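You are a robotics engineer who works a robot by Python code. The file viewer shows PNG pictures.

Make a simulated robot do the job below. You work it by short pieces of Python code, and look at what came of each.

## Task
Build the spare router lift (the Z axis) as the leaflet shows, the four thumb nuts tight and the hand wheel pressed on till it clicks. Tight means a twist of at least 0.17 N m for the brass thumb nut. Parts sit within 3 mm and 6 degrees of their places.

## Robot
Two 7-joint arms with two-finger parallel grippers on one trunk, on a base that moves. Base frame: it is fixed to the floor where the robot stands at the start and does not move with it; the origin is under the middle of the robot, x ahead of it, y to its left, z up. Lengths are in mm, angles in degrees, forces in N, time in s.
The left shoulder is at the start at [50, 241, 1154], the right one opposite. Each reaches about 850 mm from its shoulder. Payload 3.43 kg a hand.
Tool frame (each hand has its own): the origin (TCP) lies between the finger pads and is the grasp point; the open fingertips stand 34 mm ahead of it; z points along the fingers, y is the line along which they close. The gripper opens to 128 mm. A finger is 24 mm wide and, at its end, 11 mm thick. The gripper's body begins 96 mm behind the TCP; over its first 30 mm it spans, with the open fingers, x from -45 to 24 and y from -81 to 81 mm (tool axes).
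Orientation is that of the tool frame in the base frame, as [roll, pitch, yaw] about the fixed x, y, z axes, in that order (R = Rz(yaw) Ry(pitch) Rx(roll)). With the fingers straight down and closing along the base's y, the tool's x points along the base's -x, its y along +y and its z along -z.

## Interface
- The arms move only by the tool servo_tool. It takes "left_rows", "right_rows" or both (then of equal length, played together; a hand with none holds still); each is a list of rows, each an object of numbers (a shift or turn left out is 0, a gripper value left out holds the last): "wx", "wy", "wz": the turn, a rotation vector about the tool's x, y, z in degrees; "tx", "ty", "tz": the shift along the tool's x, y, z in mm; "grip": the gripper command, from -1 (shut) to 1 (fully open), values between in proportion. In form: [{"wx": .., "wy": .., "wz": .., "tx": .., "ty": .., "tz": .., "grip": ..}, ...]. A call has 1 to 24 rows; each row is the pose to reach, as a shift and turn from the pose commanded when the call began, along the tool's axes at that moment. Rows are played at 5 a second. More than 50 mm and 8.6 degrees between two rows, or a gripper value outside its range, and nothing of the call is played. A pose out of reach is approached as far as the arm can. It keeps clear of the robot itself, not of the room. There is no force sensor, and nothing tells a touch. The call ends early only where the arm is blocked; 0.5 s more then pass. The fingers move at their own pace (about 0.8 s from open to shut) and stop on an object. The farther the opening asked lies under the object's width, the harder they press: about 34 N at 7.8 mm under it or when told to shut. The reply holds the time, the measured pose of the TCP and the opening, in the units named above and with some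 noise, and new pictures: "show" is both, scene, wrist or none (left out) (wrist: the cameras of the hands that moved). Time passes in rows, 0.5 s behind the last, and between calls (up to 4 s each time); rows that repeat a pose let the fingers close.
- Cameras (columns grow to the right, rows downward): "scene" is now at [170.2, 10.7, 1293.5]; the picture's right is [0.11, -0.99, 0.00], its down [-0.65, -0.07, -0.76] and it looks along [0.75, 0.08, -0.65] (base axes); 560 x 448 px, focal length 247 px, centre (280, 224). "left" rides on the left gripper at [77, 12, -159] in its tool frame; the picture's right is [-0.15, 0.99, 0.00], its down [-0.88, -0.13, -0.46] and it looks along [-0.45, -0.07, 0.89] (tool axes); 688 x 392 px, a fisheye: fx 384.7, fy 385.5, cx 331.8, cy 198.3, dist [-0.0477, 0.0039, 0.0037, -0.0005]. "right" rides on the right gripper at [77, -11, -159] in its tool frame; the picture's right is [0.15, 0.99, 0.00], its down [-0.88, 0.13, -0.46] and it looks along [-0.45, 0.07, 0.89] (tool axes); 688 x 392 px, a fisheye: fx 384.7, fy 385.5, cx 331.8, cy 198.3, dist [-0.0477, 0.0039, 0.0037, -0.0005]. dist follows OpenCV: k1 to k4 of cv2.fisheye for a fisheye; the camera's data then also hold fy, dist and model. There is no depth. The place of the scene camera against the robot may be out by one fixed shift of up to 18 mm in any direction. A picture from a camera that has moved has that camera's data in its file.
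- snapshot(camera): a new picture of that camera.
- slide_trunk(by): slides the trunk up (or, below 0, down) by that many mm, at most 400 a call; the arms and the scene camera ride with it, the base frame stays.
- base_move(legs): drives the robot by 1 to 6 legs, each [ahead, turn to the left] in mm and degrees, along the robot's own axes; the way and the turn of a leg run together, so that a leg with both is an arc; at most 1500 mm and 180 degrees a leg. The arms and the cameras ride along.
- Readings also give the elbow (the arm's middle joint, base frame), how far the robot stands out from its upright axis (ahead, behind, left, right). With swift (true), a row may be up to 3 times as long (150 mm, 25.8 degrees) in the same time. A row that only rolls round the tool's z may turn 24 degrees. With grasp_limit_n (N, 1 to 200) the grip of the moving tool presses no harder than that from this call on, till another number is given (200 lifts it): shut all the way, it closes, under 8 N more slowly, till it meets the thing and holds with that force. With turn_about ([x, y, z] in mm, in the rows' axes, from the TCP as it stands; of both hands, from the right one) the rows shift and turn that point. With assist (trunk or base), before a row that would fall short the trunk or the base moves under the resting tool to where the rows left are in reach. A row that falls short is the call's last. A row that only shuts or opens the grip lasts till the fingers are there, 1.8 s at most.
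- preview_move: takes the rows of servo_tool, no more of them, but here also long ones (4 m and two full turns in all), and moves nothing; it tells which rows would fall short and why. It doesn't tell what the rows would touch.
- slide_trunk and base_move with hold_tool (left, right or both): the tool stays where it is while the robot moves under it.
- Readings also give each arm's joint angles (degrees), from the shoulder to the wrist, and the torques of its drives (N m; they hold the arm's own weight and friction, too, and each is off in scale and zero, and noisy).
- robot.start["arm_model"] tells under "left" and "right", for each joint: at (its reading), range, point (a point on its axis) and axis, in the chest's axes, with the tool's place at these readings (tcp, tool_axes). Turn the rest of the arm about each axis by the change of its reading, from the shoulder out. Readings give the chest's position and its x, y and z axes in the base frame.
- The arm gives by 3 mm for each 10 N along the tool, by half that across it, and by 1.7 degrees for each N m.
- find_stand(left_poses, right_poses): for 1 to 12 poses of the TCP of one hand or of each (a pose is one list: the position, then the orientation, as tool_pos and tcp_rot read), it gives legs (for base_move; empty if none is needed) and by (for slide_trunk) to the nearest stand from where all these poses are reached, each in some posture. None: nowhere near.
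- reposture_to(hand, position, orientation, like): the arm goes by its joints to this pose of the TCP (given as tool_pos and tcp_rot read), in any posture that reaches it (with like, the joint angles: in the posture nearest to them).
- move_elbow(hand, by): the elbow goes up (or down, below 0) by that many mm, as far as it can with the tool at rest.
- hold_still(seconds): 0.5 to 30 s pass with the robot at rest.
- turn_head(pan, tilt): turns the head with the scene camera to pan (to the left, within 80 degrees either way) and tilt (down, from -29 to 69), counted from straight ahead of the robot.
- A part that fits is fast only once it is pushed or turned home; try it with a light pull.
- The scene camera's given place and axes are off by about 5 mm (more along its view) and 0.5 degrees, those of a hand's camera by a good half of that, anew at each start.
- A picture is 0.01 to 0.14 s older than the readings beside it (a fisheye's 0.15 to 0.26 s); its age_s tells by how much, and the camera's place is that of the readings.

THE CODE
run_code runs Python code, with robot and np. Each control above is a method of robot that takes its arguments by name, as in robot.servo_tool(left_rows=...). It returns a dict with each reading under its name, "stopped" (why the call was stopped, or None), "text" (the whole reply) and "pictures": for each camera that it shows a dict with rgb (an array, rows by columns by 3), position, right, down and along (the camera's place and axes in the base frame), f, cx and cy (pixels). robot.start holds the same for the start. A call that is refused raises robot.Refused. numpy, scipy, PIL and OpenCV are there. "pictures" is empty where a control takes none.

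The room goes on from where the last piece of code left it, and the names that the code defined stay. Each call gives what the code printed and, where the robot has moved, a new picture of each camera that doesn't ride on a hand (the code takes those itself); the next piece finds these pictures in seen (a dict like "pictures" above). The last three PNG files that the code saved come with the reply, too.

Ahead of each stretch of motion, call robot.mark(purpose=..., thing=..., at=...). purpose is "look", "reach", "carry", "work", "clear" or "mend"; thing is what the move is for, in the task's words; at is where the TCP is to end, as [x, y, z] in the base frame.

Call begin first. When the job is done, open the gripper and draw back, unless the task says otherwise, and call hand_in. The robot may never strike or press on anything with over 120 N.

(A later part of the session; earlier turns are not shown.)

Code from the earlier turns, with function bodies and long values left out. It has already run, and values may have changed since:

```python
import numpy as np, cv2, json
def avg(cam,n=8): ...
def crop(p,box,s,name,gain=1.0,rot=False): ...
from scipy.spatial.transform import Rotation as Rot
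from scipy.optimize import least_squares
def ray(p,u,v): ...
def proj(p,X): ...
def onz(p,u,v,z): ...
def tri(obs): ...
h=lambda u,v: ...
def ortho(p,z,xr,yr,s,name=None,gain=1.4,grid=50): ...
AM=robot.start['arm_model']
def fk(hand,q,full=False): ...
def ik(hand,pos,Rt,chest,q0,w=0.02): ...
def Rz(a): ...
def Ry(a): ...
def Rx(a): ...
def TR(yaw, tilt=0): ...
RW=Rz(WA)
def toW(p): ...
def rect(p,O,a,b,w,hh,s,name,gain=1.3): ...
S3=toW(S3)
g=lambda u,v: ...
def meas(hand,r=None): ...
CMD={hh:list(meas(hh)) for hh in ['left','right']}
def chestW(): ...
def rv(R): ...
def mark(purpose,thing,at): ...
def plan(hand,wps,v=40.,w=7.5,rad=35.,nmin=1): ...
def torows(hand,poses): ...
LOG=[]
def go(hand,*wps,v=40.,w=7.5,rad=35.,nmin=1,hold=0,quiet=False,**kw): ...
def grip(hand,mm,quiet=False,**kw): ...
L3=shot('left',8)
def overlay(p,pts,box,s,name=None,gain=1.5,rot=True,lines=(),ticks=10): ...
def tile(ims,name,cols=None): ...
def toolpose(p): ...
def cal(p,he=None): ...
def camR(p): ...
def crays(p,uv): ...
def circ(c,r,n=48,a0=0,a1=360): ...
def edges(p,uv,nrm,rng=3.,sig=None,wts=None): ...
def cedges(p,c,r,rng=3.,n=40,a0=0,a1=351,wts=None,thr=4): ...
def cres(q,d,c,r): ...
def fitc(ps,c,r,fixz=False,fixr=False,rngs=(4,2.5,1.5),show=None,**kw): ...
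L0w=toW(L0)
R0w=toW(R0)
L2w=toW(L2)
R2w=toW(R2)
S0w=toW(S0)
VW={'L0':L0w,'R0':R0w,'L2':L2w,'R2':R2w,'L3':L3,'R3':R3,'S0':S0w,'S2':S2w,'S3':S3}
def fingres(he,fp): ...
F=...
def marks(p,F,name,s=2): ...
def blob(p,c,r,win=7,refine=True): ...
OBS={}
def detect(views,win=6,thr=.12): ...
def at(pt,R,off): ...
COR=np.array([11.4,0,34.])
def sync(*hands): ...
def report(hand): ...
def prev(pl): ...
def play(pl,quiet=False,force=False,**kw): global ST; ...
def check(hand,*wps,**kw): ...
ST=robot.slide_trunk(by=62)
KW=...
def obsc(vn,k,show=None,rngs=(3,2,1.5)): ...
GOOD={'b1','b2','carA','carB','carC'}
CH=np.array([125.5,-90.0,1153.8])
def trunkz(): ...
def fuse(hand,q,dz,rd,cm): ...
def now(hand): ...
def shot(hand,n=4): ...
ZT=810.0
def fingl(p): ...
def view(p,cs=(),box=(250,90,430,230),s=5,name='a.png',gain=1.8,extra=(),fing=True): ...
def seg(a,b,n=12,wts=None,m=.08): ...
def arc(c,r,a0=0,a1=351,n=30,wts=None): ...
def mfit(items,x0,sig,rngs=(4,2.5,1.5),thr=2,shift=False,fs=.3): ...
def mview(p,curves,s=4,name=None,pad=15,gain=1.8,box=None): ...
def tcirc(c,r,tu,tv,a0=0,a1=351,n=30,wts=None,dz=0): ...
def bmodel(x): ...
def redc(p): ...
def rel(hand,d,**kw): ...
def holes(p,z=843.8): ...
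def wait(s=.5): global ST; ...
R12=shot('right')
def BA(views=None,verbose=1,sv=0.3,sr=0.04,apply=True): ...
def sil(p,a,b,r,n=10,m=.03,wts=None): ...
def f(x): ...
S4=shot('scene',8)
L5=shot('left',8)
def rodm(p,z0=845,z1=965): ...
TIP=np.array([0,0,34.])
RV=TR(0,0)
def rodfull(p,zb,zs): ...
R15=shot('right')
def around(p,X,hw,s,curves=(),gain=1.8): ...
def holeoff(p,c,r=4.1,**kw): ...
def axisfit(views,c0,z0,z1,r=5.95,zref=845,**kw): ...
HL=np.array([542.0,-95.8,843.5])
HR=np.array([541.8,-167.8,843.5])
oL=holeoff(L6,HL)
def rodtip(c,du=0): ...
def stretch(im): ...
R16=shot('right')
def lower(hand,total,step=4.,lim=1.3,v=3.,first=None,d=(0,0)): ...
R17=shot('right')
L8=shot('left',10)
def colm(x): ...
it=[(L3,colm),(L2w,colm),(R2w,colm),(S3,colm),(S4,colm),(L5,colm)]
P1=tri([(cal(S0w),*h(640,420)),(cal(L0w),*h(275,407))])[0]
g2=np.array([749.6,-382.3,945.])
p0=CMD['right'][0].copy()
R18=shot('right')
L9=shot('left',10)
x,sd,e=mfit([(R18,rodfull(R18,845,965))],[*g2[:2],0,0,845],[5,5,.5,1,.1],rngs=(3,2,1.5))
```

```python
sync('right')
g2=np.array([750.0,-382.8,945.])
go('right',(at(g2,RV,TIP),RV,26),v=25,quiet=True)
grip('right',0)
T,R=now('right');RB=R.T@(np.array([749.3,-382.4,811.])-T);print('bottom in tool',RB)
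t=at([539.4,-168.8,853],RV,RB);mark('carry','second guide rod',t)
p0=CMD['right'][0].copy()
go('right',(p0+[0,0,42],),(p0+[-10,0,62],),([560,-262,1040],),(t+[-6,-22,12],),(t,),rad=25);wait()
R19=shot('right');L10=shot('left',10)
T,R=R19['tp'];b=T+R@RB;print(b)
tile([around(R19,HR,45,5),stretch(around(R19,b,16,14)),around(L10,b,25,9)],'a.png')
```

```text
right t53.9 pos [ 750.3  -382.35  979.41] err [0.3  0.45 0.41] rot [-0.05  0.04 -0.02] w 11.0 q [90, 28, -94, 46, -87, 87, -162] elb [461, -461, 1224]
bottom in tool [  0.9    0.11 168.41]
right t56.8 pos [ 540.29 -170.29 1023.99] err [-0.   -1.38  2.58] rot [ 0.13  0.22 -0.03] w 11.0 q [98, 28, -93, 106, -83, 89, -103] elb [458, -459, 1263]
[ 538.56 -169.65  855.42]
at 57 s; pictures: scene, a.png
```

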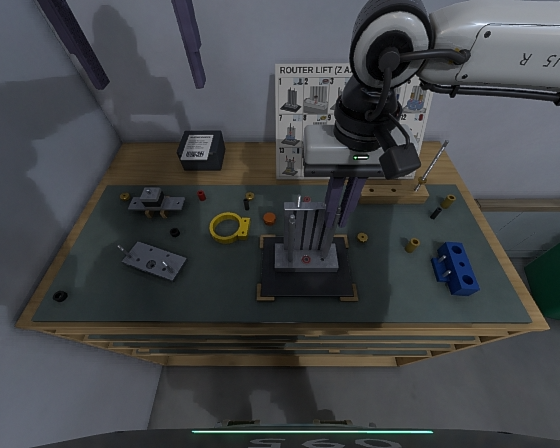

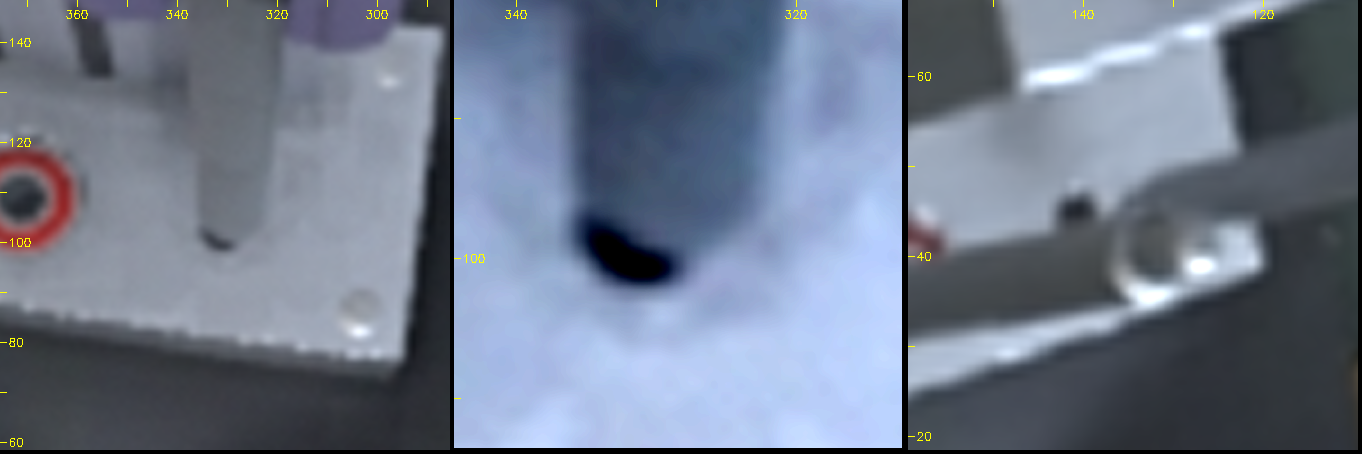

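```python
def boff(p,z=845.0):
    x,sd,e=mfit([(redc(p),lambda x:bmodel([x[0],x[1],z,0,0,x[2],x[3]]))],[541,-131.8,9.2,6],[3,3,.5,.5],rngs=(3,2,1.5));return x,e
for p in (R15,R16,R17,R19,R12): print(boff(p))
xb=boff(R19)[0];oR=np.array([xb[0]-541.9,xb[1]+131.8,0])
x,sd,e,it=axisfit([(R19,oR,872,965),(L10,oL[0],895,950)],[541,-170],0,0);print(oR,x,sd,e)
print(holeoff(R19,HR,a0=100,a1=190,fixr=True))
x1,sd,e,it1=axisfit([(R19,oR,850,985),(L10,oL[0],850,985)],[542,-95.8],0,0);print('rod1',x1,sd,e)
tile([mview(p,m(x),s) for (p,m),s in zip(it,(4,6))]+[mview(p,m(x1),s) for (p,m),s in zip(it1,(3,4))],'a.png')
```

```text
(array([ 539.85, -131.69,    9.34,    5.64]), 0.07)
(array([ 540.16, -132.03,    9.33,    5.69]), 0.04)
(array([ 540.55, -132.17,    9.32,    5.8 ]), 0.03)
(array([ 540.5 , -131.77,    9.31,    5.67]), 0.05)
(array([ 542.28, -131.52,    9.31,    5.96]), 0.07)
[-1.4   0.03  0.  ] [ 541.24 -169.31   -0.36   -0.55    5.88] [0.77 0.36 1.04 0.46 0.1 ] 0.11
(array([-1.12,  0.32,  0.  ]), np.float64(4.1000120941527705), np.float64(0.03413116860984973))
rod1 [542.84 -95.53  -0.04   0.06   5.91] [0.31 0.54 0.36 0.56 0.08] 0.12
at 57 s; pictures: a.png
```

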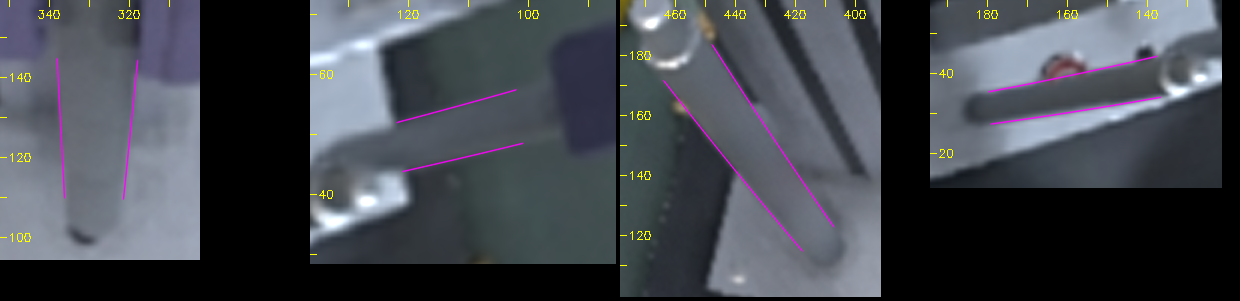

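```python
p0=CMD['right'][0].copy()
go('right',(p0+[1.3,1.7,-3],),(p0+[1.3,1.7,-7],),v=5,rad=1,quiet=True)
print(lower('right',23,step=4,first=17,v=4,lim=1.8))
wait();R20=shot('right');report('right')
tile([around(R20,HR,30,7)],'a.png')
```

```text
down 17.0 z 998.5 err [ 0.7  -0.83  1.09] rot [ 0.12  0.19 -0.06]
down 21.0 z 997.8 err [ 0.6  -0.49  4.42] rot [ 0.15  0.17 -0.07]
True
right t60.9 pos [ 542.21 -167.67  997.75] err [ 0.62 -0.47  4.35] rot [ 0.14  0.17 -0.07] w 11.0 q [95, 27, -95, 105, -86, 86, -102] elb [458, -455, 1249]
at 61 s; pictures: scene, a.png
```

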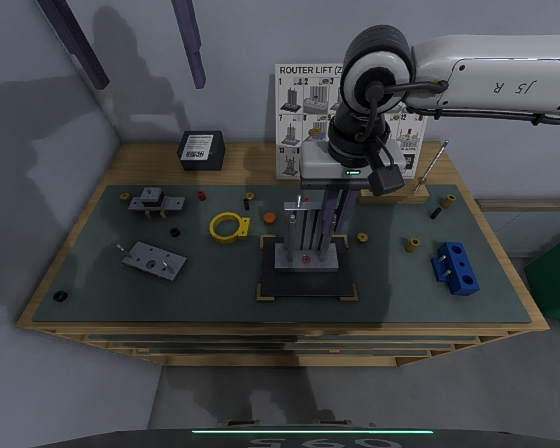

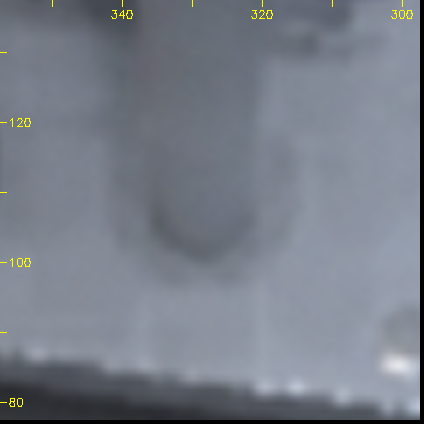

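```python
p0=CMD['right'][0].copy()
mark('clear','second guide rod',[545,-390,1080])
play({'right':[(p0+[0,0,3.5],CMD['right'][1],32.)]*4},quiet=True)
sync('right');p0=CMD['right'][0].copy()
go('right',(p0+[0,0,55],),(p0+[0,-25,78],),([545,-390,1080],RV,128),rad=25);wait()
R21=shot('right',6);L11=shot('left',8);S6=shot('scene',8)
def swivel(hand,q):
    T,R,P=fk(hand,q,True);s,e,w_=P[1],P[3],P[5];d=(w_-s)/np.linalg.norm(w_-s)
    lat=np.cross([0,0,1],d);lat/=np.linalg.norm(lat);up=np.cross(d,lat)
    if hand=='right': lat=-lat
    return np.degrees(np.arctan2((e-s)@up,(e-s)@lat))
def ik2(hand,pos,R,sw,q0=None,dz=None):
    c=CH+[0,0,DZ if dz is None else dz];lo,hi=np.array(AM[hand]['range']).T
    q0=np.clip(np.array(ST[hand+'_joint angles']) if q0 is None else q0,lo+.6,hi-.6)
    def f(q):
        T,Rq=fk(hand,q);return np.r_[T+c-pos,rv(Rq@R.T)*5,(swivel(hand,q)-sw)*.3]
    r=least_squares(f,q0,bounds=(lo+.5,hi-.5),max_nfev=80)
    return r.x,round(float(np.linalg.norm(r.fun[:6])),1),fk(hand,r.x,True)[2][3]+c,round(swivel(hand,r.x))
DZ=trunkz();print(DZ,swivel('left',ST['left_joint angles']),[round(swivel('right',l[6])) for l in LOG])
for n,p,yaw,tl in [('c1',(633,205,814),10,35),('c1up',(620,200,890),10,35),('rodL',(540,-96,1020),0,35),('rodR',(540,-168,1020),0,35),('botR',(540,-168,850),0,35),('c2',(462,405,814),55,35),('c2up',(450,390,900),55,35)]:
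    for sw in (-35,-60):
        R=TR(yaw,tl);q,e,el,s=ik2('left',at(p,R,COR),R,sw);print(n,np.round(q).astype(int),e,np.round(el),s)
```

```text
right t64.2 pos [ 544.34 -389.39 1079.01] err [-0.66  0.61 -0.99] rot [ 0.19 -0.07  0.15] w 127.8 q [103, 63, -90, 110, -80, 99, -132] elb [330, -601, 1266]
74.79999999999995 -2.221232687834986 [6, 8, 9, 9, 4, 4, 4, 4, 4, 4, 4, 5, 5, 8, 8, 8, 8, 8, 8, 8, 3, 4, 4, 5, 5, 5, 5, 5, -2]
c1 [  15   44  -32  114 -161   76 -129] 0.0 [ 250.  359. 1010.] -35
c1 [  11   38  -25  114 -163   78 -136] 1.4 [239. 337. 988.] -43
c1up [  20   47  -29  124 -154   88 -128] 0.0 [ 267.  372. 1030.] -35
c1up [  12   31  -14  124 -163   95 -145] 0.3 [250. 306. 970.] -55
rodL [  78    9  -77  122 -131  114  -82] 0.7 [ 479.  182. 1168.] -16
rodL [  78    9  -77  122 -131  114  -82] 1.6 [ 478.  182. 1167.] -16
rodR [  78   -4  -78  109 -134  114  -82] 0.6 [ 478.  110. 1168.] -17
rodR [  78   -4  -78  109 -134  114  -83] 1.5 [ 477.  111. 1167.] -18
botR [  51    0  -86  102 -163  103  -90] 0.0 [ 418.  129. 1035.] -34
botR [  51    0  -86  102 -163  103  -90] 0.8 [ 417.  129. 1035.] -34
c2 [ -31   59    5  127 -163   83  -93] 2.4 [ 111.  417. 1081.] -14
c2 [ -30   56    6  127 -163   83  -95] 4.6 [ 107.  410. 1072.] -16
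c2up [ 125  104 -146  140 -147   87  -80] 1.9 [ 131.  454. 1177.] 1
c2up [ 125  105 -146  140 -147   87  -81] 3.3 [ 127.  453. 1174.] 0
at 65 s; pictures: scene
```

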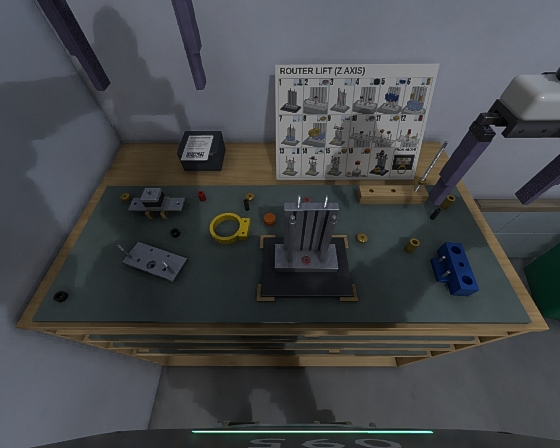

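```python
for uv in [(1075,167),(1080,120),(1085,60),(1088,10)]: print('wall',onz(cal(R0w),*h(*uv),0))
for uv in [(389,910),(350,1070)]: print('wall',onz(cal(S3),*g(*uv),0))
for uv in [(278,311),(5,715)]: print('bench',onz(cal(S3),*g(*uv),808))
print(ST['stands out'],RW.T@np.array(ST['left_elbow']),RW.T@np.array(ST['right_elbow']))
C1=tri([(cal(L3),687-565/2,391-659/2),(cal(S3),*g(409,534))]);print(C1)
C2=onz(cal(S3),*g(80,705),C1[0][2]);print(C2)
tile([around(L3,C1[0],16,7,[arc(C1[0],11)],3),around(S3,C1[0],11,10,[arc(C1[0],11)],3),around(S3,C2,14,8,[arc(C2,11)],3),around(S6,C2,14,8,[arc(C2,11)],3)],'a.png')
for n,p,yaws in [('c1',(633,205,814),(-20,0,20)),('c2',(462,400,814),(20,50,80))]:
  for dz in (75,-30,-130):
    for yaw in yaws:
        R=TR(yaw,30);q=np.array([60,50,-70,115,-130,80,-110.]);o=[]
        for sw in (-15,-30,-45,-60):
            q,e,el,s=ik2('left',at(p,R,COR),R,sw,q,dz)
            if e<.2 and abs(s-sw)<2: o=[sw,np.round(q).astype(int).tolist(),np.round(el).astype(int).tolist()]
        print(n,dz,yaw,o)
```

```text
wall [420.4  493.65   0.  ]
wall [327.03 492.41   0.  ]
wall [208.21 491.31   0.  ]
wall [108.4  490.88   0.  ]
wall [413.88 494.58   0.  ]
wall [190.48 492.07   0.  ]
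bench [1010.4   470.29  808.  ]
bench [468.07 470.95 808.  ]
[572.0, 280.0, 441.0, 569.0] [ 436.38  283.6  1330.1 ] [ 332.86 -598.29 1268.9 ]
(array([634.28, 193.79, 821.58]), [array([-0.5,  0.4]), array([-0.4,  0.2])])
[470.52 401.83 821.58]
c1 75 -20 [-30, [15, 50, -25, 107, -134, 67, -170], [247, 382, 1033]]
c1 75 0 [-60, [8, 26, -9, 111, -160, 84, -164], [235, 282, 953]]
c1 75 20 [-45, [18, 36, -29, 110, -163, 88, -127], [270, 324, 989]]
c1 -30 -20 [-30, [26, 55, -23, 115, -124, 80, -165], [272, 401, 966]]
c1 -30 0 [-60, [20, 29, -7, 119, -153, 102, -160], [286, 297, 873]]
c1 -30 20 [-45, [29, 38, -26, 118, -154, 104, -127], [312, 333, 913]]
c1 -130 -20 [-45, [37, 47, -13, 117, -121, 102, -166], [320, 375, 864]]
c1 -130 0 [-45, [40, 43, -19, 120, -133, 108, -145], [337, 360, 860]]
c1 -130 20 [-30, [55, 49, -41, 120, -132, 109, -115], [358, 377, 913]]
c2 75 20 []
c2 75 50 []
c2 75 80 [-30, [-10, 50, -4, 120, -161, 104, -81], [162, 388, 1028]]
c2 -30 20 [-45, [155, 143, -137, 134, -136, 95, -162], [86, 347, 899]]
c2 -30 50 []
c2 -30 80 [-15, [-2, 71, -4, 128, -137, 110, -69], [192, 443, 1019]]
c2 -130 20 [-45, [162, 129, -128, 135, -120, 109, -153], [131, 403, 847]]
c2 -130 50 [-30, [164, 115, -143, 138, -127, 114, -110], [158, 437, 903]]
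c2 -130 80 []
at 65 s; pictures: a.png
```

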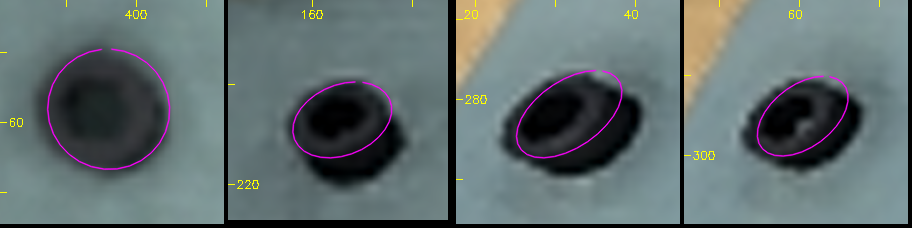

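```python
for tl in (28,35):
  for yaw in (70,90,110,130):
    R=TR(yaw,tl);q=np.array([20,55,-20,115,-130,90,-80.]);o=[]
    for sw in (-20,-30,-40,-50):
        q,e,el,s=ik2('left',at((470,402,814),R,COR),R,sw,q,75)
        if e<.2 and abs(s-sw)<2: print(tl,yaw,sw,np.round(q).astype(int).tolist(),np.round(el).astype(int).tolist())
for p in [(540,-96,1022),(540,-168,1022),(540,-168,850)]:
  for yaw,tl in ((0,30),(-10,30)):
    R=TR(yaw,tl);q=np.array([80,10,-80,115,-130,100,-80.])
    for sw in (5,-10,-25):
        q,e,el,s=ik2('left',at(p,R,COR),R,sw,q,75)
        if e<.2 and abs(s-sw)<2: print(p,tl,yaw,sw,np.round(q).astype(int).tolist(),np.round(el).astype(int).tolist())
```

```text
28 70 -20 [-14, 58, -3, 120, -154, 94, -84] [155, 413, 1064]
28 70 -30 [-14, 49, 3, 120, -159, 98, -93] [146, 387, 1029]
28 90 -20 [1, 59, -16, 114, -149, 104, -65] [199, 414, 1065]
28 90 -30 [-2, 51, -8, 114, -156, 108, -72] [190, 390, 1031]
28 90 -40 [-3, 44, -2, 114, -163, 110, -80] [185, 364, 1003]
28 110 -20 [14, 58, -26, 105, -142, 110, -47] [234, 411, 1069]
28 110 -30 [9, 51, -16, 105, -151, 114, -54] [226, 389, 1036]
28 130 -20 [23, 57, -31, 96, -134, 113, -31] [260, 407, 1073]
35 70 -20 [-13, 58, -10, 123, -163, 96, -80] [158, 411, 1059]
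35 90 -20 [6, 58, -25, 114, -156, 108, -61] [211, 409, 1059]
35 90 -30 [1, 51, -16, 114, -163, 110, -69] [200, 388, 1029]
35 110 -20 [20, 56, -35, 104, -147, 114, -45] [253, 402, 1063]
(540, -96, 1022) 30 0 5 [97, 12, -90, 119, -112, 97, -75] [480, 197, 1268]
(540, -96, 1022) 30 0 -10 [84, 11, -79, 119, -120, 108, -81] [482, 191, 1202]
(540, -96, 1022) 30 -10 5 [97, 17, -90, 122, -113, 91, -85] [476, 220, 1268]
(540, -96, 1022) 30 -10 -10 [84, 15, -78, 122, -120, 103, -91] [479, 214, 1202]
(540, -96, 1022) 30 -10 -25 [71, 12, -68, 122, -130, 114, -99] [469, 195, 1138]
(540, -168, 1022) 30 0 5 [97, -1, -89, 106, -112, 97, -75] [483, 125, 1266]
(540, -168, 1022) 30 0 -10 [85, -2, -80, 106, -122, 108, -80] [484, 119, 1206]
(540, -168, 1022) 30 -10 5 [97, 3, -89, 110, -113, 92, -84] [484, 147, 1266]
(540, -168, 1022) 30 -10 -10 [85, 2, -80, 110, -122, 103, -89] [485, 141, 1205]
(540, -168, 1022) 30 -10 -25 [73, -1, -71, 110, -133, 113, -97] [474, 125, 1146]
(540, -168, 850) 30 0 5 [81, -4, -108, 100, -131, 84, -68] [479, 113, 1175]
(540, -168, 850) 30 0 -10 [70, -1, -99, 100, -140, 93, -76] [466, 127, 1121]
(540, -168, 850) 30 0 -25 [59, 0, -89, 100, -151, 99, -86] [441, 131, 1069]
(540, -168, 850) 30 -10 5 [81, 0, -109, 104, -134, 80, -76] [481, 135, 1175]
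(540, -168, 850) 30 -10 -10 [70, 3, -99, 104, -142, 88, -85] [466, 149, 1119]
(540, -168, 850) 30 -10 -25 [58, 4, -89, 104, -151, 94, -95] [440, 153, 1066]
at 65 s; pictures: none, as the robot has not moved
```

```python
def rpy(R): return [float(v) for v in Rot.from_matrix(RW@R).as_euler('xyz',degrees=True)]
def jpath(hand,q1,n=8):
    q0=np.array(ST[hand+'_joint angles'])
    for s in np.linspace(0,1,n):
        T,R,P=fk(hand,q0+(q1-q0)*s,True);c=CH+[0,0,trunkz()];print(np.round(T+c+R@TIP),'z',np.round(R[:,2],2),'elb',np.round(P[3]+c),'wr',np.round(P[5]+c))
def repost(hand,pos,R,q):
    global ST
    ST=robot.reposture_to(hand=hand,position=[float(v) for v in RW@pos],orientation=rpy(R),like=[float(v) for v in q])
    CMD[hand]=[np.array(pos,float),R.copy()];print(ST['stopped'],'stands out',ST['stands out']);report(hand);print('swivel',swivel(hand,ST[hand+'_joint angles']))
R30=TR(0,30);Rc=TR(5,30);c1=np.array([634.3,193.8,821.6])
t=at(c1+[-12,0,45],Rc,COR)
q,e,el,s=ik2('left',t,Rc,-28,np.array([30,45,-35,115,-140,85,-130.]));print(q,e,el,s);jpath('left',q)
```

```text
[  26.72   51.17  -37.44  118.56 -145.53   82.89 -129.71] 0.0 [ 281.32  385.02 1053.64] -28
[ 650.  106. 1174.] z [-0. -0. -1.] elb [ 435.  285. 1333.] wr [ 650.  106. 1444.]
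[ 663.  108. 1102.] z [ 0.03 -0.01 -1.  ] elb [ 443.  301. 1277.] wr [ 655.  110. 1372.]
[ 669.  112. 1038.] z [ 0.08 -0.02 -1.  ] elb [ 439.  316. 1222.] wr [ 648.  118. 1307.]
[669. 119. 983.] z [ 0.14 -0.04 -0.99] elb [ 423.  331. 1172.] wr [ 631.  129. 1250.]
[665. 131. 938.] z [ 0.22 -0.04 -0.97] elb [ 396.  345. 1128.] wr [ 606.  142. 1201.]
[657. 148. 904.] z [ 0.31 -0.03 -0.95] elb [ 362.  359. 1093.] wr [ 574.  156. 1161.]
[646. 170. 882.] z [ 0.4  -0.   -0.92] elb [ 323.  372. 1068.] wr [ 537.  170. 1129.]
[632. 195. 872.] z [ 0.5   0.04 -0.87] elb [ 281.  385. 1054.] wr [ 498.  183. 1106.]
at 65 s; pictures: none, as the robot has not moved
```

```python
mark('reach','black collar',t)
repost('left',t,Rc,q);wait()
L12=shot('left');marks(L12,{**F,'c1':[*c1,11]},'a.png')
```

```text
None stands out [522.0, 280.0, 553.0, 569.0]
left t68.1 pos [614.76 192.99 901.71] err [-0.44 -0.19 -0.04] rot [ 0.   -0.01 -0.04] w 127.8 q [28, 53, -40, 119, -145, 82, -128] elb [283, 388, 1060]
swivel -25.95664125820915
at 69 s; pictures: scene, a.png
```

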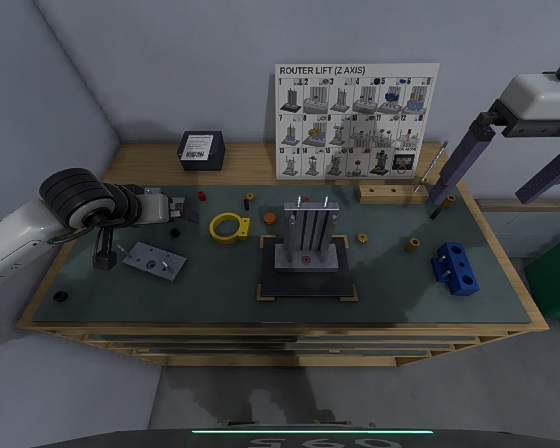

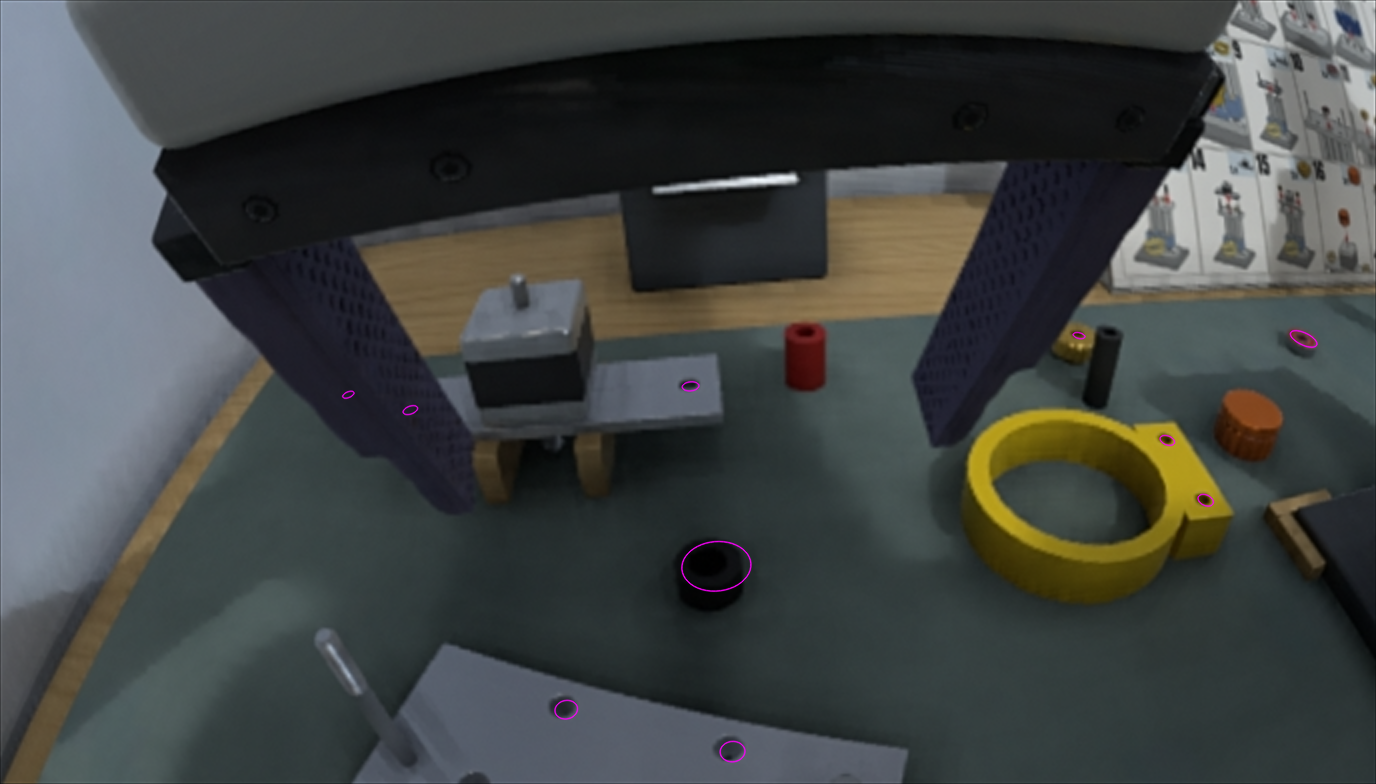

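```python
VW.update(L12=L12,R15=R15,R19=R19,R21=R21,L11=L11,R16=R16)
F['b1s']=[540.5,-131.8,846.5,9.3];KW['b1s']=KW['b1'];GOOD|={'b1s','ringA','ringB'}
KW['ringA']=KW['ringB']=dict(wts=(.5,.5,0),thr=2)
def obsb(vn,k):
    p=VW[vn];x,sd,e=mfit([(redc(p),lambda x:bmodel([x[0],x[1],F[k][2],0,0,x[2],x[3]]))],[*F[k][:2],9.2,6],[3,3,.5,.5],rngs=(3,2,1.5));OBS[(vn,k)]=proj(cal(p),np.array([x[0],x[1],F[k][2]]))
for vn in ['R12','R15','R16','R19']: obsb(vn,'b1s')
for vn,ks in {'R15':'holeR','R16':'holeR','L12':'ringA ringB plA plB motA b2','R21':'carA carB carC b2','L11':'ringA ringB b2','L3':'ringA ringB','L4':'ringA ringB','L2':'ringA ringB','L0':'ringA ringB'}.items():
    for k in ks.split(): print(vn,k,obsc(vn,k,rngs=(2,1.5,1.2)),end=' ')
for vn,ks in {'R21':'n1 n2 bush1','L11':'n1 n2 n3 n4 motA motB plA plB','R15':'n1 plA plB','R19':'n1 bush1'}.items():
    for k in ks.split():
        b_=blob(VW[vn],F[k],F[k][3],1.5)
        if b_ and b_[1]>.15: OBS[(vn,k)]=b_[0]
print();BA()
def drum(p,c,r,zt,zb,wts=None,top=False):
    """outline of an upright cylinder as seen from p"""
    q=cal(p);az=np.degrees(np.arctan2(*(q['position']-np.array([c[0],c[1],zt]))[1::-1]))
    o=[arc([c[0],c[1],zt],r,az+100,az+260,16,wts),arc([c[0],c[1],zb],r,az-80,az+80,16,wts)]+sil(p,[c[0],c[1],zb],[c[0],c[1],zt],r,4,.15)
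    return o+([arc([c[0],c[1],zt],r,az-80,az+80,16)] if top else [])
it=[(p,lambda x,p=p:drum(p,x,x[2],x[3],ZT)) for p in (L12,L11,L3)]
x,sd,e=mfit(it,[634,195,10.5,822],[3,3,1,3],thr=1,shift=.3);print(x,sd,e);c1=np.array([x[0],x[1],x[3]])
tile([around(p,c1,hw,s,m(x),4) for (p,m),hw,s in zip(it,(28,14,14),(6,12,12))],'a.png')
```

```text
R15 holeR (array([ 540.23, -167.5 ,  843.39,    3.79]), np.float64(0.11)) R16 holeR (array([ 540.74, -167.84,  843.39,    3.97]), np.float64(0.08)) L12 ringA (array([661.3 ,  16.25, 829.8 ,   2.9 ]), np.float64(0.07)) L12 ringB (array([625.17,  19.43, 830.08,   2.93]), np.float64(0.09)) L12 plA (array([582.22, 239.14, 822.25,   3.65]), np.float64(0.09)) L12 plB (array([566.33, 194.08, 821.64,   3.77]), np.float64(0.09)) L12 motA (array([714.41, 199.27, 839.01,   3.36]), np.float64(0.15)) L12 b2 (array([ 743.56, -148.11,  817.37,    9.85]), np.float64(0.36)) R21 carA (array([ 561.51, -472.4 ,  849.8 ,   10.43]), np.float64(0.06)) R21 carB (array([ 490.14, -466.03,  849.61,   10.35]), np.float64(0.05)) R21 carC (array([ 525.62, -468.98,  849.71,    5.39]), np.float64(0.06)) R21 b2 (array([ 742.65, -148.59,  817.37,    9.3 ]), np.float64(nan)) L11 ringA (array([660.17,  15.14, 829.8 ,   2.85]), np.float64(0.15)) L11 ringB (array([624.11,  18.28, 830.08,   2.74]), np.float64(0.12)) L11 b2 (array([ 742.26, -149.07,  817.37,   10.09]), np.float64(0.1)) L3 ringA (array([659.95,  16.54, 829.8 ,   2.82]), np.float64(0.08)) L3 ringB (array([623.79,  19.02, 830.08,   2.68]), np.float64(0.16)) L4 ringA (array([660.56,  14.77, 829.8 ,   2.85]), np.float64(0.09)) L4 ringB (array([624.53,  17.94, 830.08,   2.76]), np.float64(0.11)) L2 ringA (array([660.3 ,  15.02, 829.8 ,   2.65]), np.float64(0.06)) L2 ringB (array([624.38,  17.69, 830.08,   2.6 ]), np.float64(0.03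)) L0 ringA (array([659.68,  15.27, 829.8 ,   2.77]), np.float64(0.16)) L0 ringB (array([623.89,  18.22, 830.08,   2.83]), np.float64(0.21)) 
cost 57.7 n 354 HE {'left': array([ 5.07, -1.6 , -1.31,  0.33, -0.09,  0.09]), 'right': array([-2.96,  2.21,  7.82, -0.19, -0.12,  0.31]), 'scene': array([ 7.4 , 11.25, -1.41,  0.25, -0.42,  0.3 ])}
{'L0': [0.2, 0.0, 0.0], 'L11': [0.0, 0.2, 0.0], 'L12': [-0.5, -0.4, -0.1], 'L2': [-0.2, -0.0, 0.0], 'L3': [0.2, -0.2, 0.3], 'L4': [-0.1, 0.3, -0.0], 'R0': [0.0, 0.0, -0.2], 'R10': [-0.2, 0.0, -0.2], 'R12': [-0.4, -0.2, -0.4], 'R15': [0.6, -0.2, 0.3], 'R16': [0.3, 0.1, 0.1], 'R19': [0.1, 0.0, 0.1], 'R2': [0.0, 0.1, -0.1], 'R21': [0.0, 0.0, 0.1], 'R3': [-0.0, -0.0, -0.0], 'R4': [-0.8, -0.4, -0.0], 'R5': [0.2, -0.2, -0.4], 'R7': [0.1, 0.4, 0.1], 'S0': [-0.2, -0.0, -0.1], 'S2': [0.2, -0.1, 0.1], 'S3': [0.0, 0.1, -0.0]}
{'b1': [485.2, -273.1, 816.3], 'b1s': [540.5, -131.8, 846.2], 'b2': [742.6, -148.3, 817.6], 'bush1': [585.6, -388.7, 845.9], 'carA': [561.8, -472.4, 849.8], 'carB': [490.3, -466.0, 849.5], 'carC': [526.0, -469.1, 849.7], 'holeL': [541.9, -95.7, 843.6], 'holeR': [541.5, -167.7, 843.6], 'motA': [712.9, 198.9, 839.6], 'motB': [713.8, 315.0, 838.9], 'n1': [613.8, -277.6, 824.0], 'n2': [678.7, -212.4, 824.4], 'n3': [752.3, 12.0, 824.3], 'n4': [754.5, 365.9, 824.6], 'plA': [581.1, 238.5, 822.4], 'plB': [565.1, 193.5, 821.9], 'ringA': [660.2, 16.0, 830.1], 'ringB': [624.2, 18.8, 830.2]}
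[634.63 196.25  10.9  821.99] [0.26 0.2  0.08 0.34] 0.11
at 69 s; pictures: a.png
```

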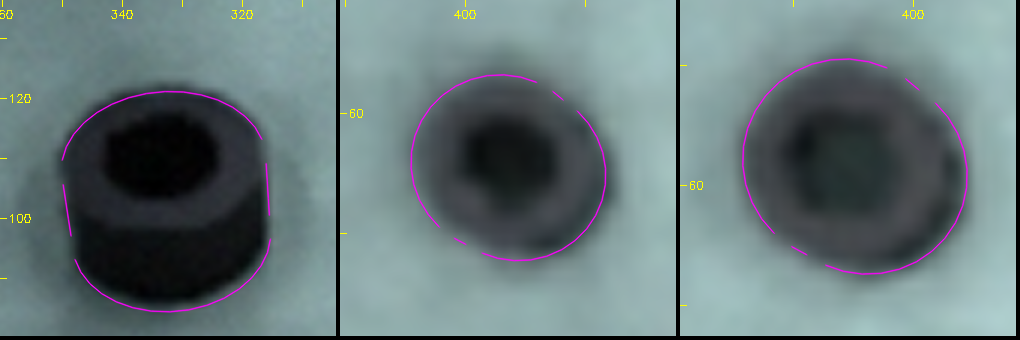

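```python
sync('left')
fw=Rz(5)@np.array([1,0,0.])
t=at(np.array([c1[0],c1[1],ZT+4])-3*fw,Rc,COR)
mark('reach','black collar',t)
play({'left':[(CMD['left'][0]+(t+[0,0,25]-CMD['left'][0])*s,Rc,g_) for s,g_ in ((.1,70),(.35,40),(.7,38),(1,38))]+[(t+[0,0,z],Rc,36.) for z in (15,7,2,0)]})
print(ST['stands out'],swivel('left',ST['left_joint angles']))
grip('left',16);wait()
L13=shot('left');T,R=L13['tp']
def collar_top(p,c,ro=10.9,ri=6.5):
    return lambda x:[tcirc(x,ri,x[3],x[4]),tcirc(x,ro,x[3],x[4],0,351)]
view(L13,[[*c1,10.9],[*c1,6.5]],box=(290,100,390,190),s=6,gain=5);
```

```text
left t70.5 pos [624.32 195.83 849.46] err [-0.22  0.46  0.31] rot [ 0.01 -0.02  0.1 ] w 35.5 q [26, 50, -43, 112, -150, 74, -129] elb [279, 380, 1049]
[528.0, 280.0, 545.0, 569.0] -25.11624832739703
left t71.3 pos [624.3  195.86 849.46] err [-0.24  0.49  0.32] rot [ 0.01 -0.02  0.1 ] w 19.8 q [26, 50, -43, 112, -150, 74, -129] elb [279, 380, 1049]
at 72 s; pictures: scene, a.png
```

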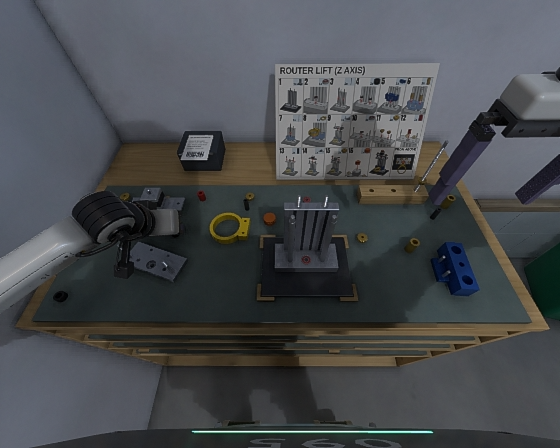

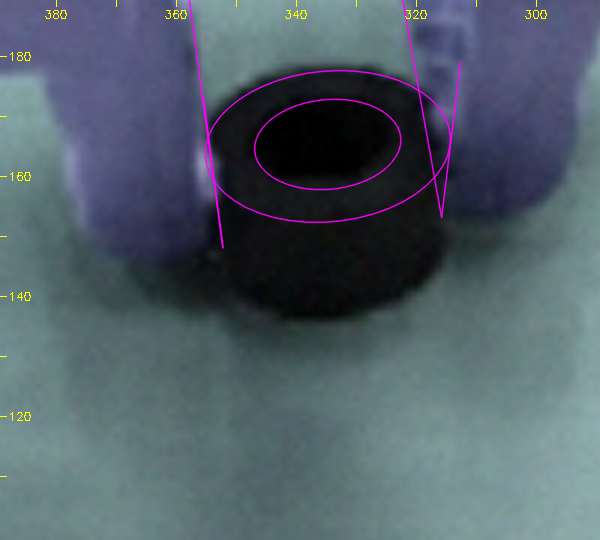

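```python
x,sd,e=mfit([(L13,lambda x:drum(L13,x,10.9,822,ZT)[:2])],[*c1[:2]],[3,3],thr=1);print(x,e)
T,R=L13['tp'];CB=R.T@(np.array([x[0],x[1],ZT])-T);print('collar bottom in tool',CB)
Z0=np.zeros(3);RT={}
for n,v0,zl in (('L',-95.7,850),('R',-167.7,905)):
    x,sd,e,it=axisfit([(R21,Z0,860,985),(L11,Z0,zl,985),(S6,Z0,860,985)],[541,v0],0,0,zref=1000);print(n,x,sd,e);RT[n]=np.array([x[0],x[1],1005.])
t=at(RT['R']+[0,0,10],R30,CB)
mark('carry','black collar',t)
p0=CMD['left'][0].copy()
go('left',(p0+[0,-5,45],),([570,50,1000],R30),([522,-60,1075],),(t+[-4,20,12],),(t,),rad=40);wait()
print(ST['stands out'],swivel('left',ST['left_joint angles']))
L14=shot('left');R22=shot('right');T,R=L14['tp'];b=T+R@CB;print(b)
tile([around(L14,b,60,4,drum(L14,b,10.9,b[2]+12,b[2])+[arc(RT['R'],3.3),arc(RT['R']-[0,0,11.5],6)],2),around(R22,b,40,6,[arc(RT['R'],3.3),arc(b,10.9)],2)],'a.png')
```

```text
[635.5  196.81] 0.11
collar bottom in tool [10.01 -0.06 39.79]
L [540.78 -99.71  -0.78  -3.33   5.91] [0.36 0.77 0.38 0.96 0.1 ] 0.18
R [ 542.87 -164.77    1.15    2.01    6.6 ] [0.37 0.78 0.51 0.9  0.15] 0.33
left t75.0 pos [ 530.31 -165.39 1053.33] err [-1.33 -0.68 -1.13] rot [-0.17  0.15 -0.01] w 19.8 q [96, -1, -89, 107, -113, 98, -74] elb [486, 126, 1259]
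[467.0, 280.0, 292.0, 569.0] 4.03946760147015
[ 541.15 -165.45 1013.82]
at 76 s; pictures: scene, a.png
```

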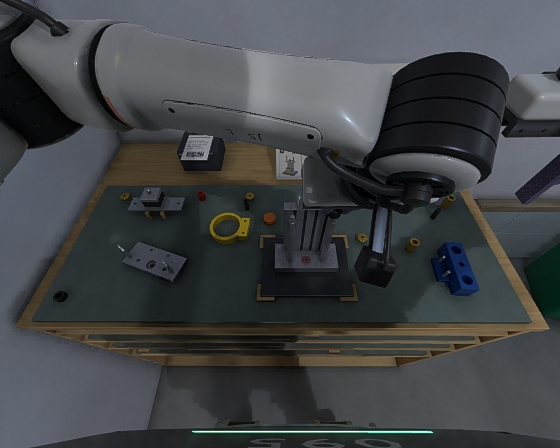

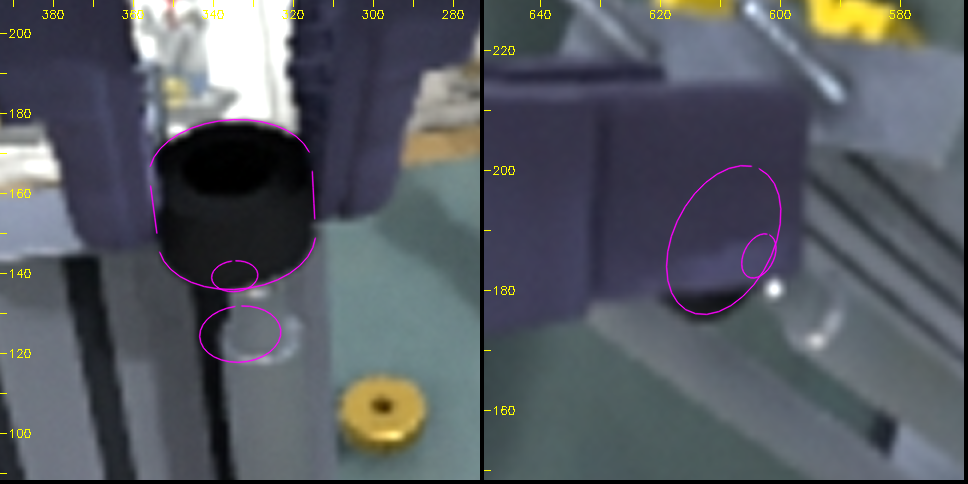

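```python
for n,v0 in (('R',-167.7),('L',-95.7)):
    x,sd,e,it=axisfit([(R22,Z0,900,985),(L14,Z0,905,985),(R21,Z0,900,985)],[541,v0],0,0,zref=1000,rngs=(1.5,1.5,1.2));print(n,x,sd,e);RT[n]=np.array([x[0],x[1],1005.])
    if n=='R': ims=[mview(p,m(x)+[arc(RT[n],3.3),arc(RT[n]-[0,0,11.5],6)],4,pad=20) for p,m in it[:2]]
ims.append(around(L14,RT['L'],30,6,[arc(RT['L'],3.3),arc(RT['L']-[0,0,11.5],6)]))
tile(ims,'a.png')
```

```text
R [ 542.1  -167.8     0.53   -0.09    6.23] [0.32 0.26 0.54 0.41 0.11] 0.24
L [541.1  -96.59  -0.56   0.05   6.2 ] [0.34 0.35 0.52 0.57 0.12] 0.09
at 76 s; pictures: a.png
```

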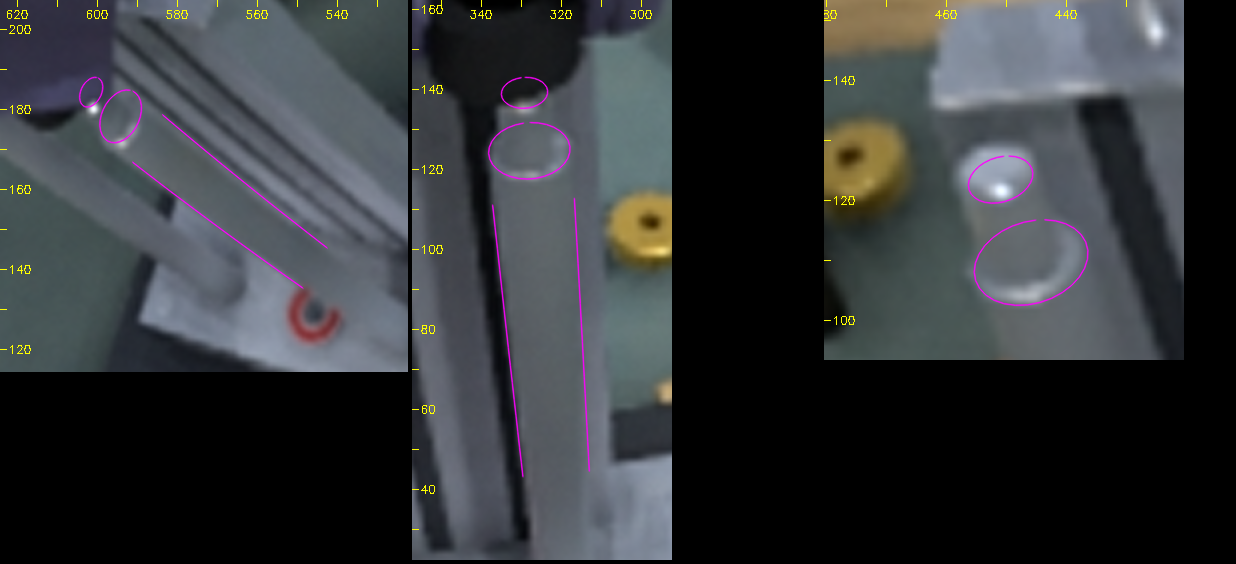

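```python
p0=CMD['left'][0].copy()
mark('carry','black collar',p0+[.5,-2.3,-168])
go('left',(p0+[.9,-2.3,-5],),(p0+[.9,-2.3,-38],),v=7,rad=2);wait()
L15=shot('left');R23=shot('right');T,R=L15['tp'];b=T+R@CB;print(b)
tile([around(L15,b,50,4,drum(L15,b,10.9,b[2]+12,b[2]),2),around(R23,b,40,5,[],2)],'a.png')
```

```text
left t77.6 pos [ 533.23 -168.36 1023.24] err [ 0.69 -1.36  6.78] rot [-0.36 -0.77  0.02] w 19.8 q [94, -1, -93, 106, -117, 95, -73] elb [484, 126, 1242]
[ 545.08 -168.47  983.45]
at 78 s; pictures: scene, a.png
```

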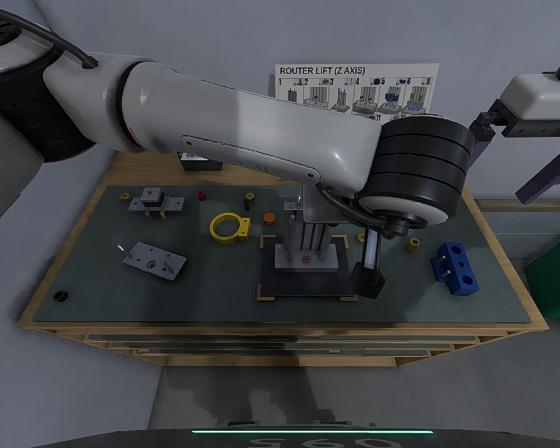

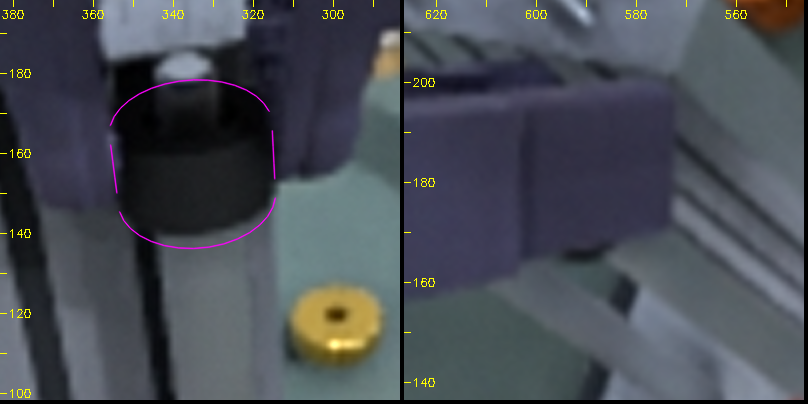

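```python
p0=CMD['left'][0].copy()
mark('mend','black collar',p0+[0,0,8])
go('left',(p0+[0,0,8],),v=4,grasp_limit_n=3);wait()
L16=shot('left');R24=shot('right');T,R=L16['tp'];b=T+R@CB;print(b)
tile([around(L16,b+[0,0,6],35,7,[],4),around(L16,b+[0,0,6],35,7,drum(L16,b,10.9,b[2]+12,b[2],top=True)+[arc(RT['R'],3.3)],4),around(R24,b,30,7,[],2)],'a.png')
```

```text
left t79.2 pos [ 532.57 -167.42 1023.73] err [ 0.03 -0.42 -0.74] rot [-0.03 -0.01  0.02] w 20.1 q [94, -1, -93, 106, -116, 95, -73] elb [483, 124, 1248]
[ 543.93 -167.19  984.5 ]
at 80 s; pictures: scene, a.png
```

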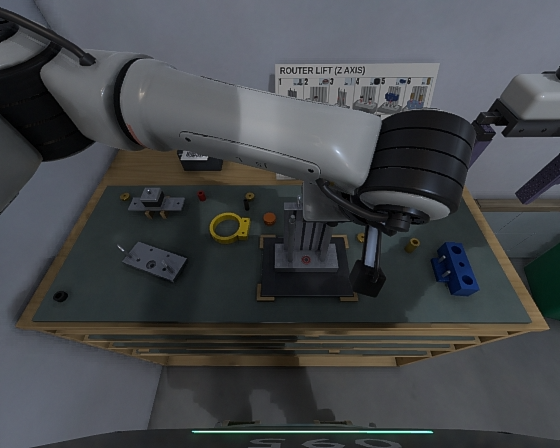

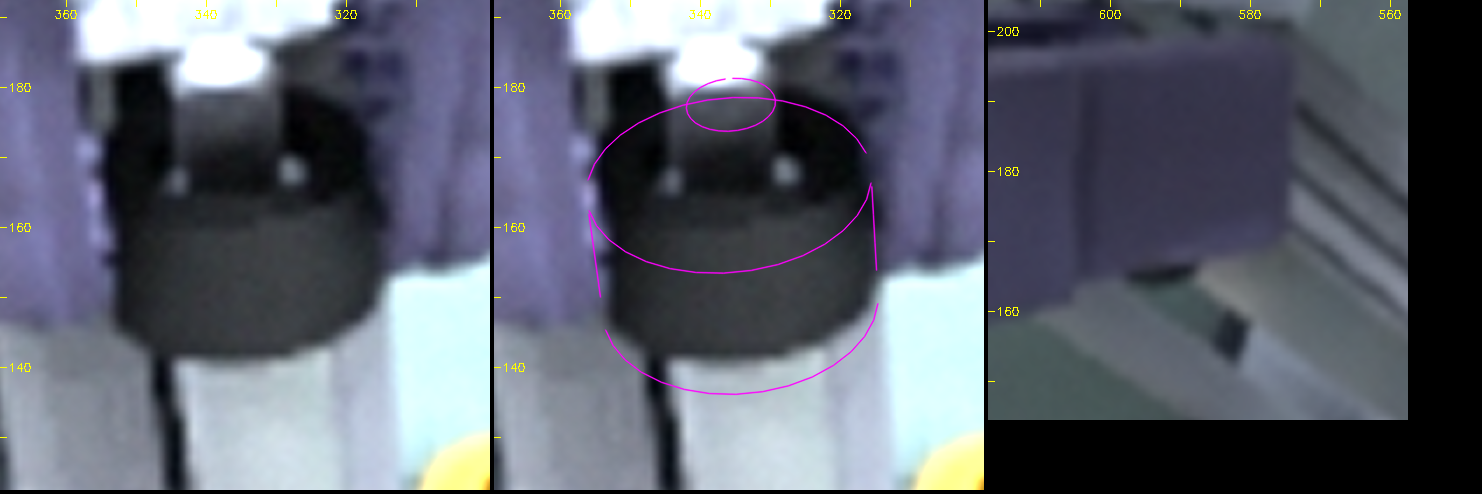

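```python
L16=shot('left',12)
def cm_(x): return [tcirc(x,10.9,x[3],x[4],105,255,16,dz=-6),tcirc(x,10.9,x[3],x[4],125,235,12,dz=6),tcirc(x,10.9,x[3],x[4],-75,-25,6,dz=6),tcirc(x,6.5,x[3],x[4],125,235,10,dz=6)]
for t0 in (8,13):
    x,sd,e=mfit([(L16,cm_)],[b[0]+1,b[1],b[2]+7.5,t0,0],[2,2,2,8,3],thr=.6,rngs=(3,2,1.5));print(x,sd,e)
tile([around(L16,b+[0,0,6],35,7,cm_(x),5)],'a.png');CX=x
x2,sd,e,it=axisfit([(R24,Z0,880,965),(L16,Z0,890,965)],[543,-167.7],0,0,zref=1000,rngs=(2,1.5,1.2));print(x2,sd,e)
```

```text
[ 544.69 -167.36  991.95    7.78   -0.34] [1.2  0.2  1.03 1.15 1.46] 0.1
[ 544.68 -167.36  991.96    7.83   -0.33] [1.2  0.2  1.03 1.16 1.46] 0.1
[ 546.84 -167.37    4.45    0.26    6.35] [0.77 0.32 1.05 0.4  0.13] 0.24
at 80 s; pictures: a.png
```

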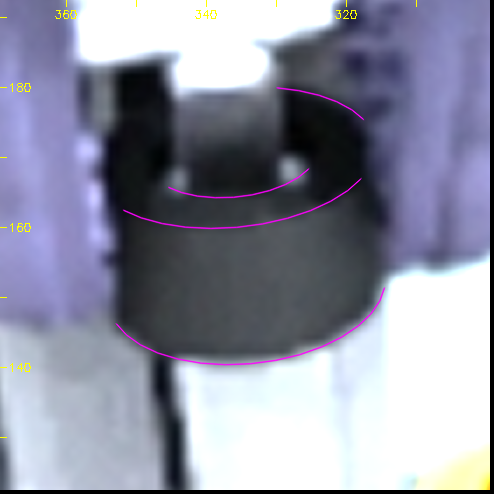

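```python
T,R=now('left');cc=np.array([545.2,-167.4,991.6]);CC=R.T@(cc-T);sync('left')
R38=TR(0,37.5)
go('left',(at([542,-167.6,992],R38,CC),R38),(at([541.6,-167.6,976],R38,CC),R38),v=5,w=3,rad=1);wait()
L17=shot('left',8);R25_=shot('right');T,R=L17['tp'];b=T+R@CC;print(b)
x,sd,e=mfit([(L17,cm_)],[*b,0,0],[2,2,2,8,3],thr=.6,rngs=(3,2,1.5));print(x,sd,e)
x2,sd,e,it=axisfit([(R25_,Z0,870,950),(L17,Z0,890,955)],[542,-167.7],0,0,zref=1000,rngs=(2.5,1.5,1.2));print(x2,sd,e)
tile([around(L17,b,45,5,cm_(x),4),mview(*[it[0][0],it[0][1](x2)],4,pad=30)],'a.png')
```

```text
left t81.4 pos [ 525.14 -166.81 1007.26] err [0.17 0.52 0.8 ] rot [-0.05  0.17  0.01] w 20.2 q [93, -4, -98, 111, -124, 97, -65] elb [483, 115, 1244]
[ 541.25 -167.58  976.89]
[ 540.7  -167.58  977.1     2.32    0.42] [1.37 0.21 0.97 1.63 1.32] 0.1
[ 541.9  -167.53    1.76    0.2     6.16] [1.67 0.3  1.73 0.41 0.09] 0.17
at 82 s; pictures: scene, a.png
```

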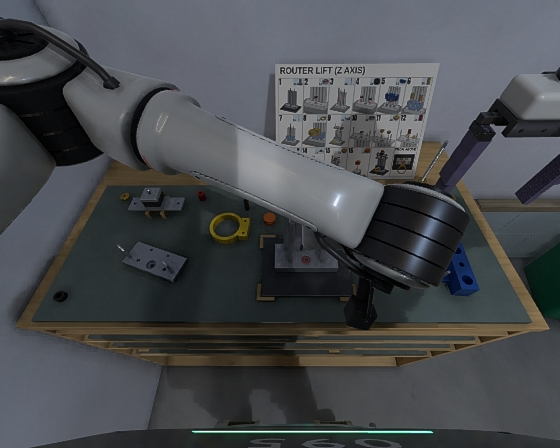

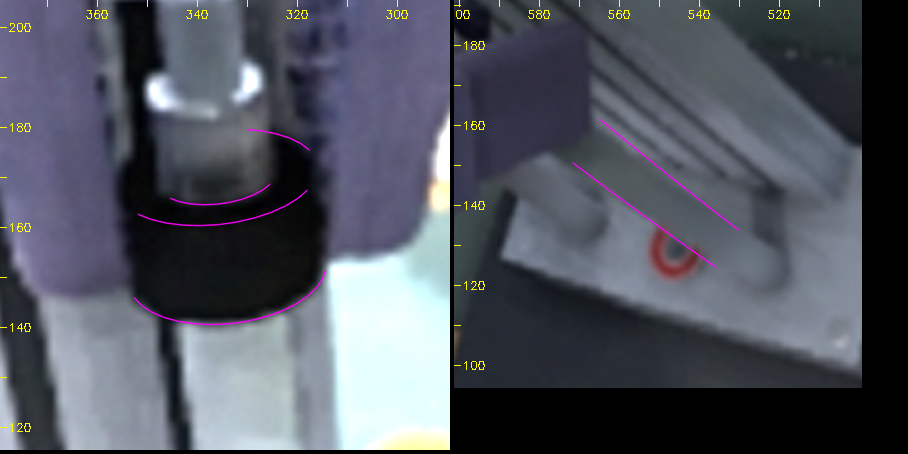

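```python
p0=CMD['left'][0].copy()
mark('carry','black collar',p0+[0,0,-123])
go('left',(p0+[0,-.2,-123],),v=16);wait()
L18=shot('left',6);T,R=L18['tp'];b=T+R@CC;print(b,'corner',T+R@COR)
tile([around(L18,b,60,4,cm_([*b,0,0]),3)],'a.png')
```

```text
left t84.2 pos [ 526.27 -168.07  884.13] err [ 1.29 -0.54  0.67] rot [-0.12 -0.05  0.03] w 20.2 q [82, -6, -113, 103, -138, 88, -60] elb [479, 98, 1177]
[ 542.47 -168.51  853.66] corner [ 537.5  -168.24  850.2 ]
at 85 s; pictures: scene, a.png
```

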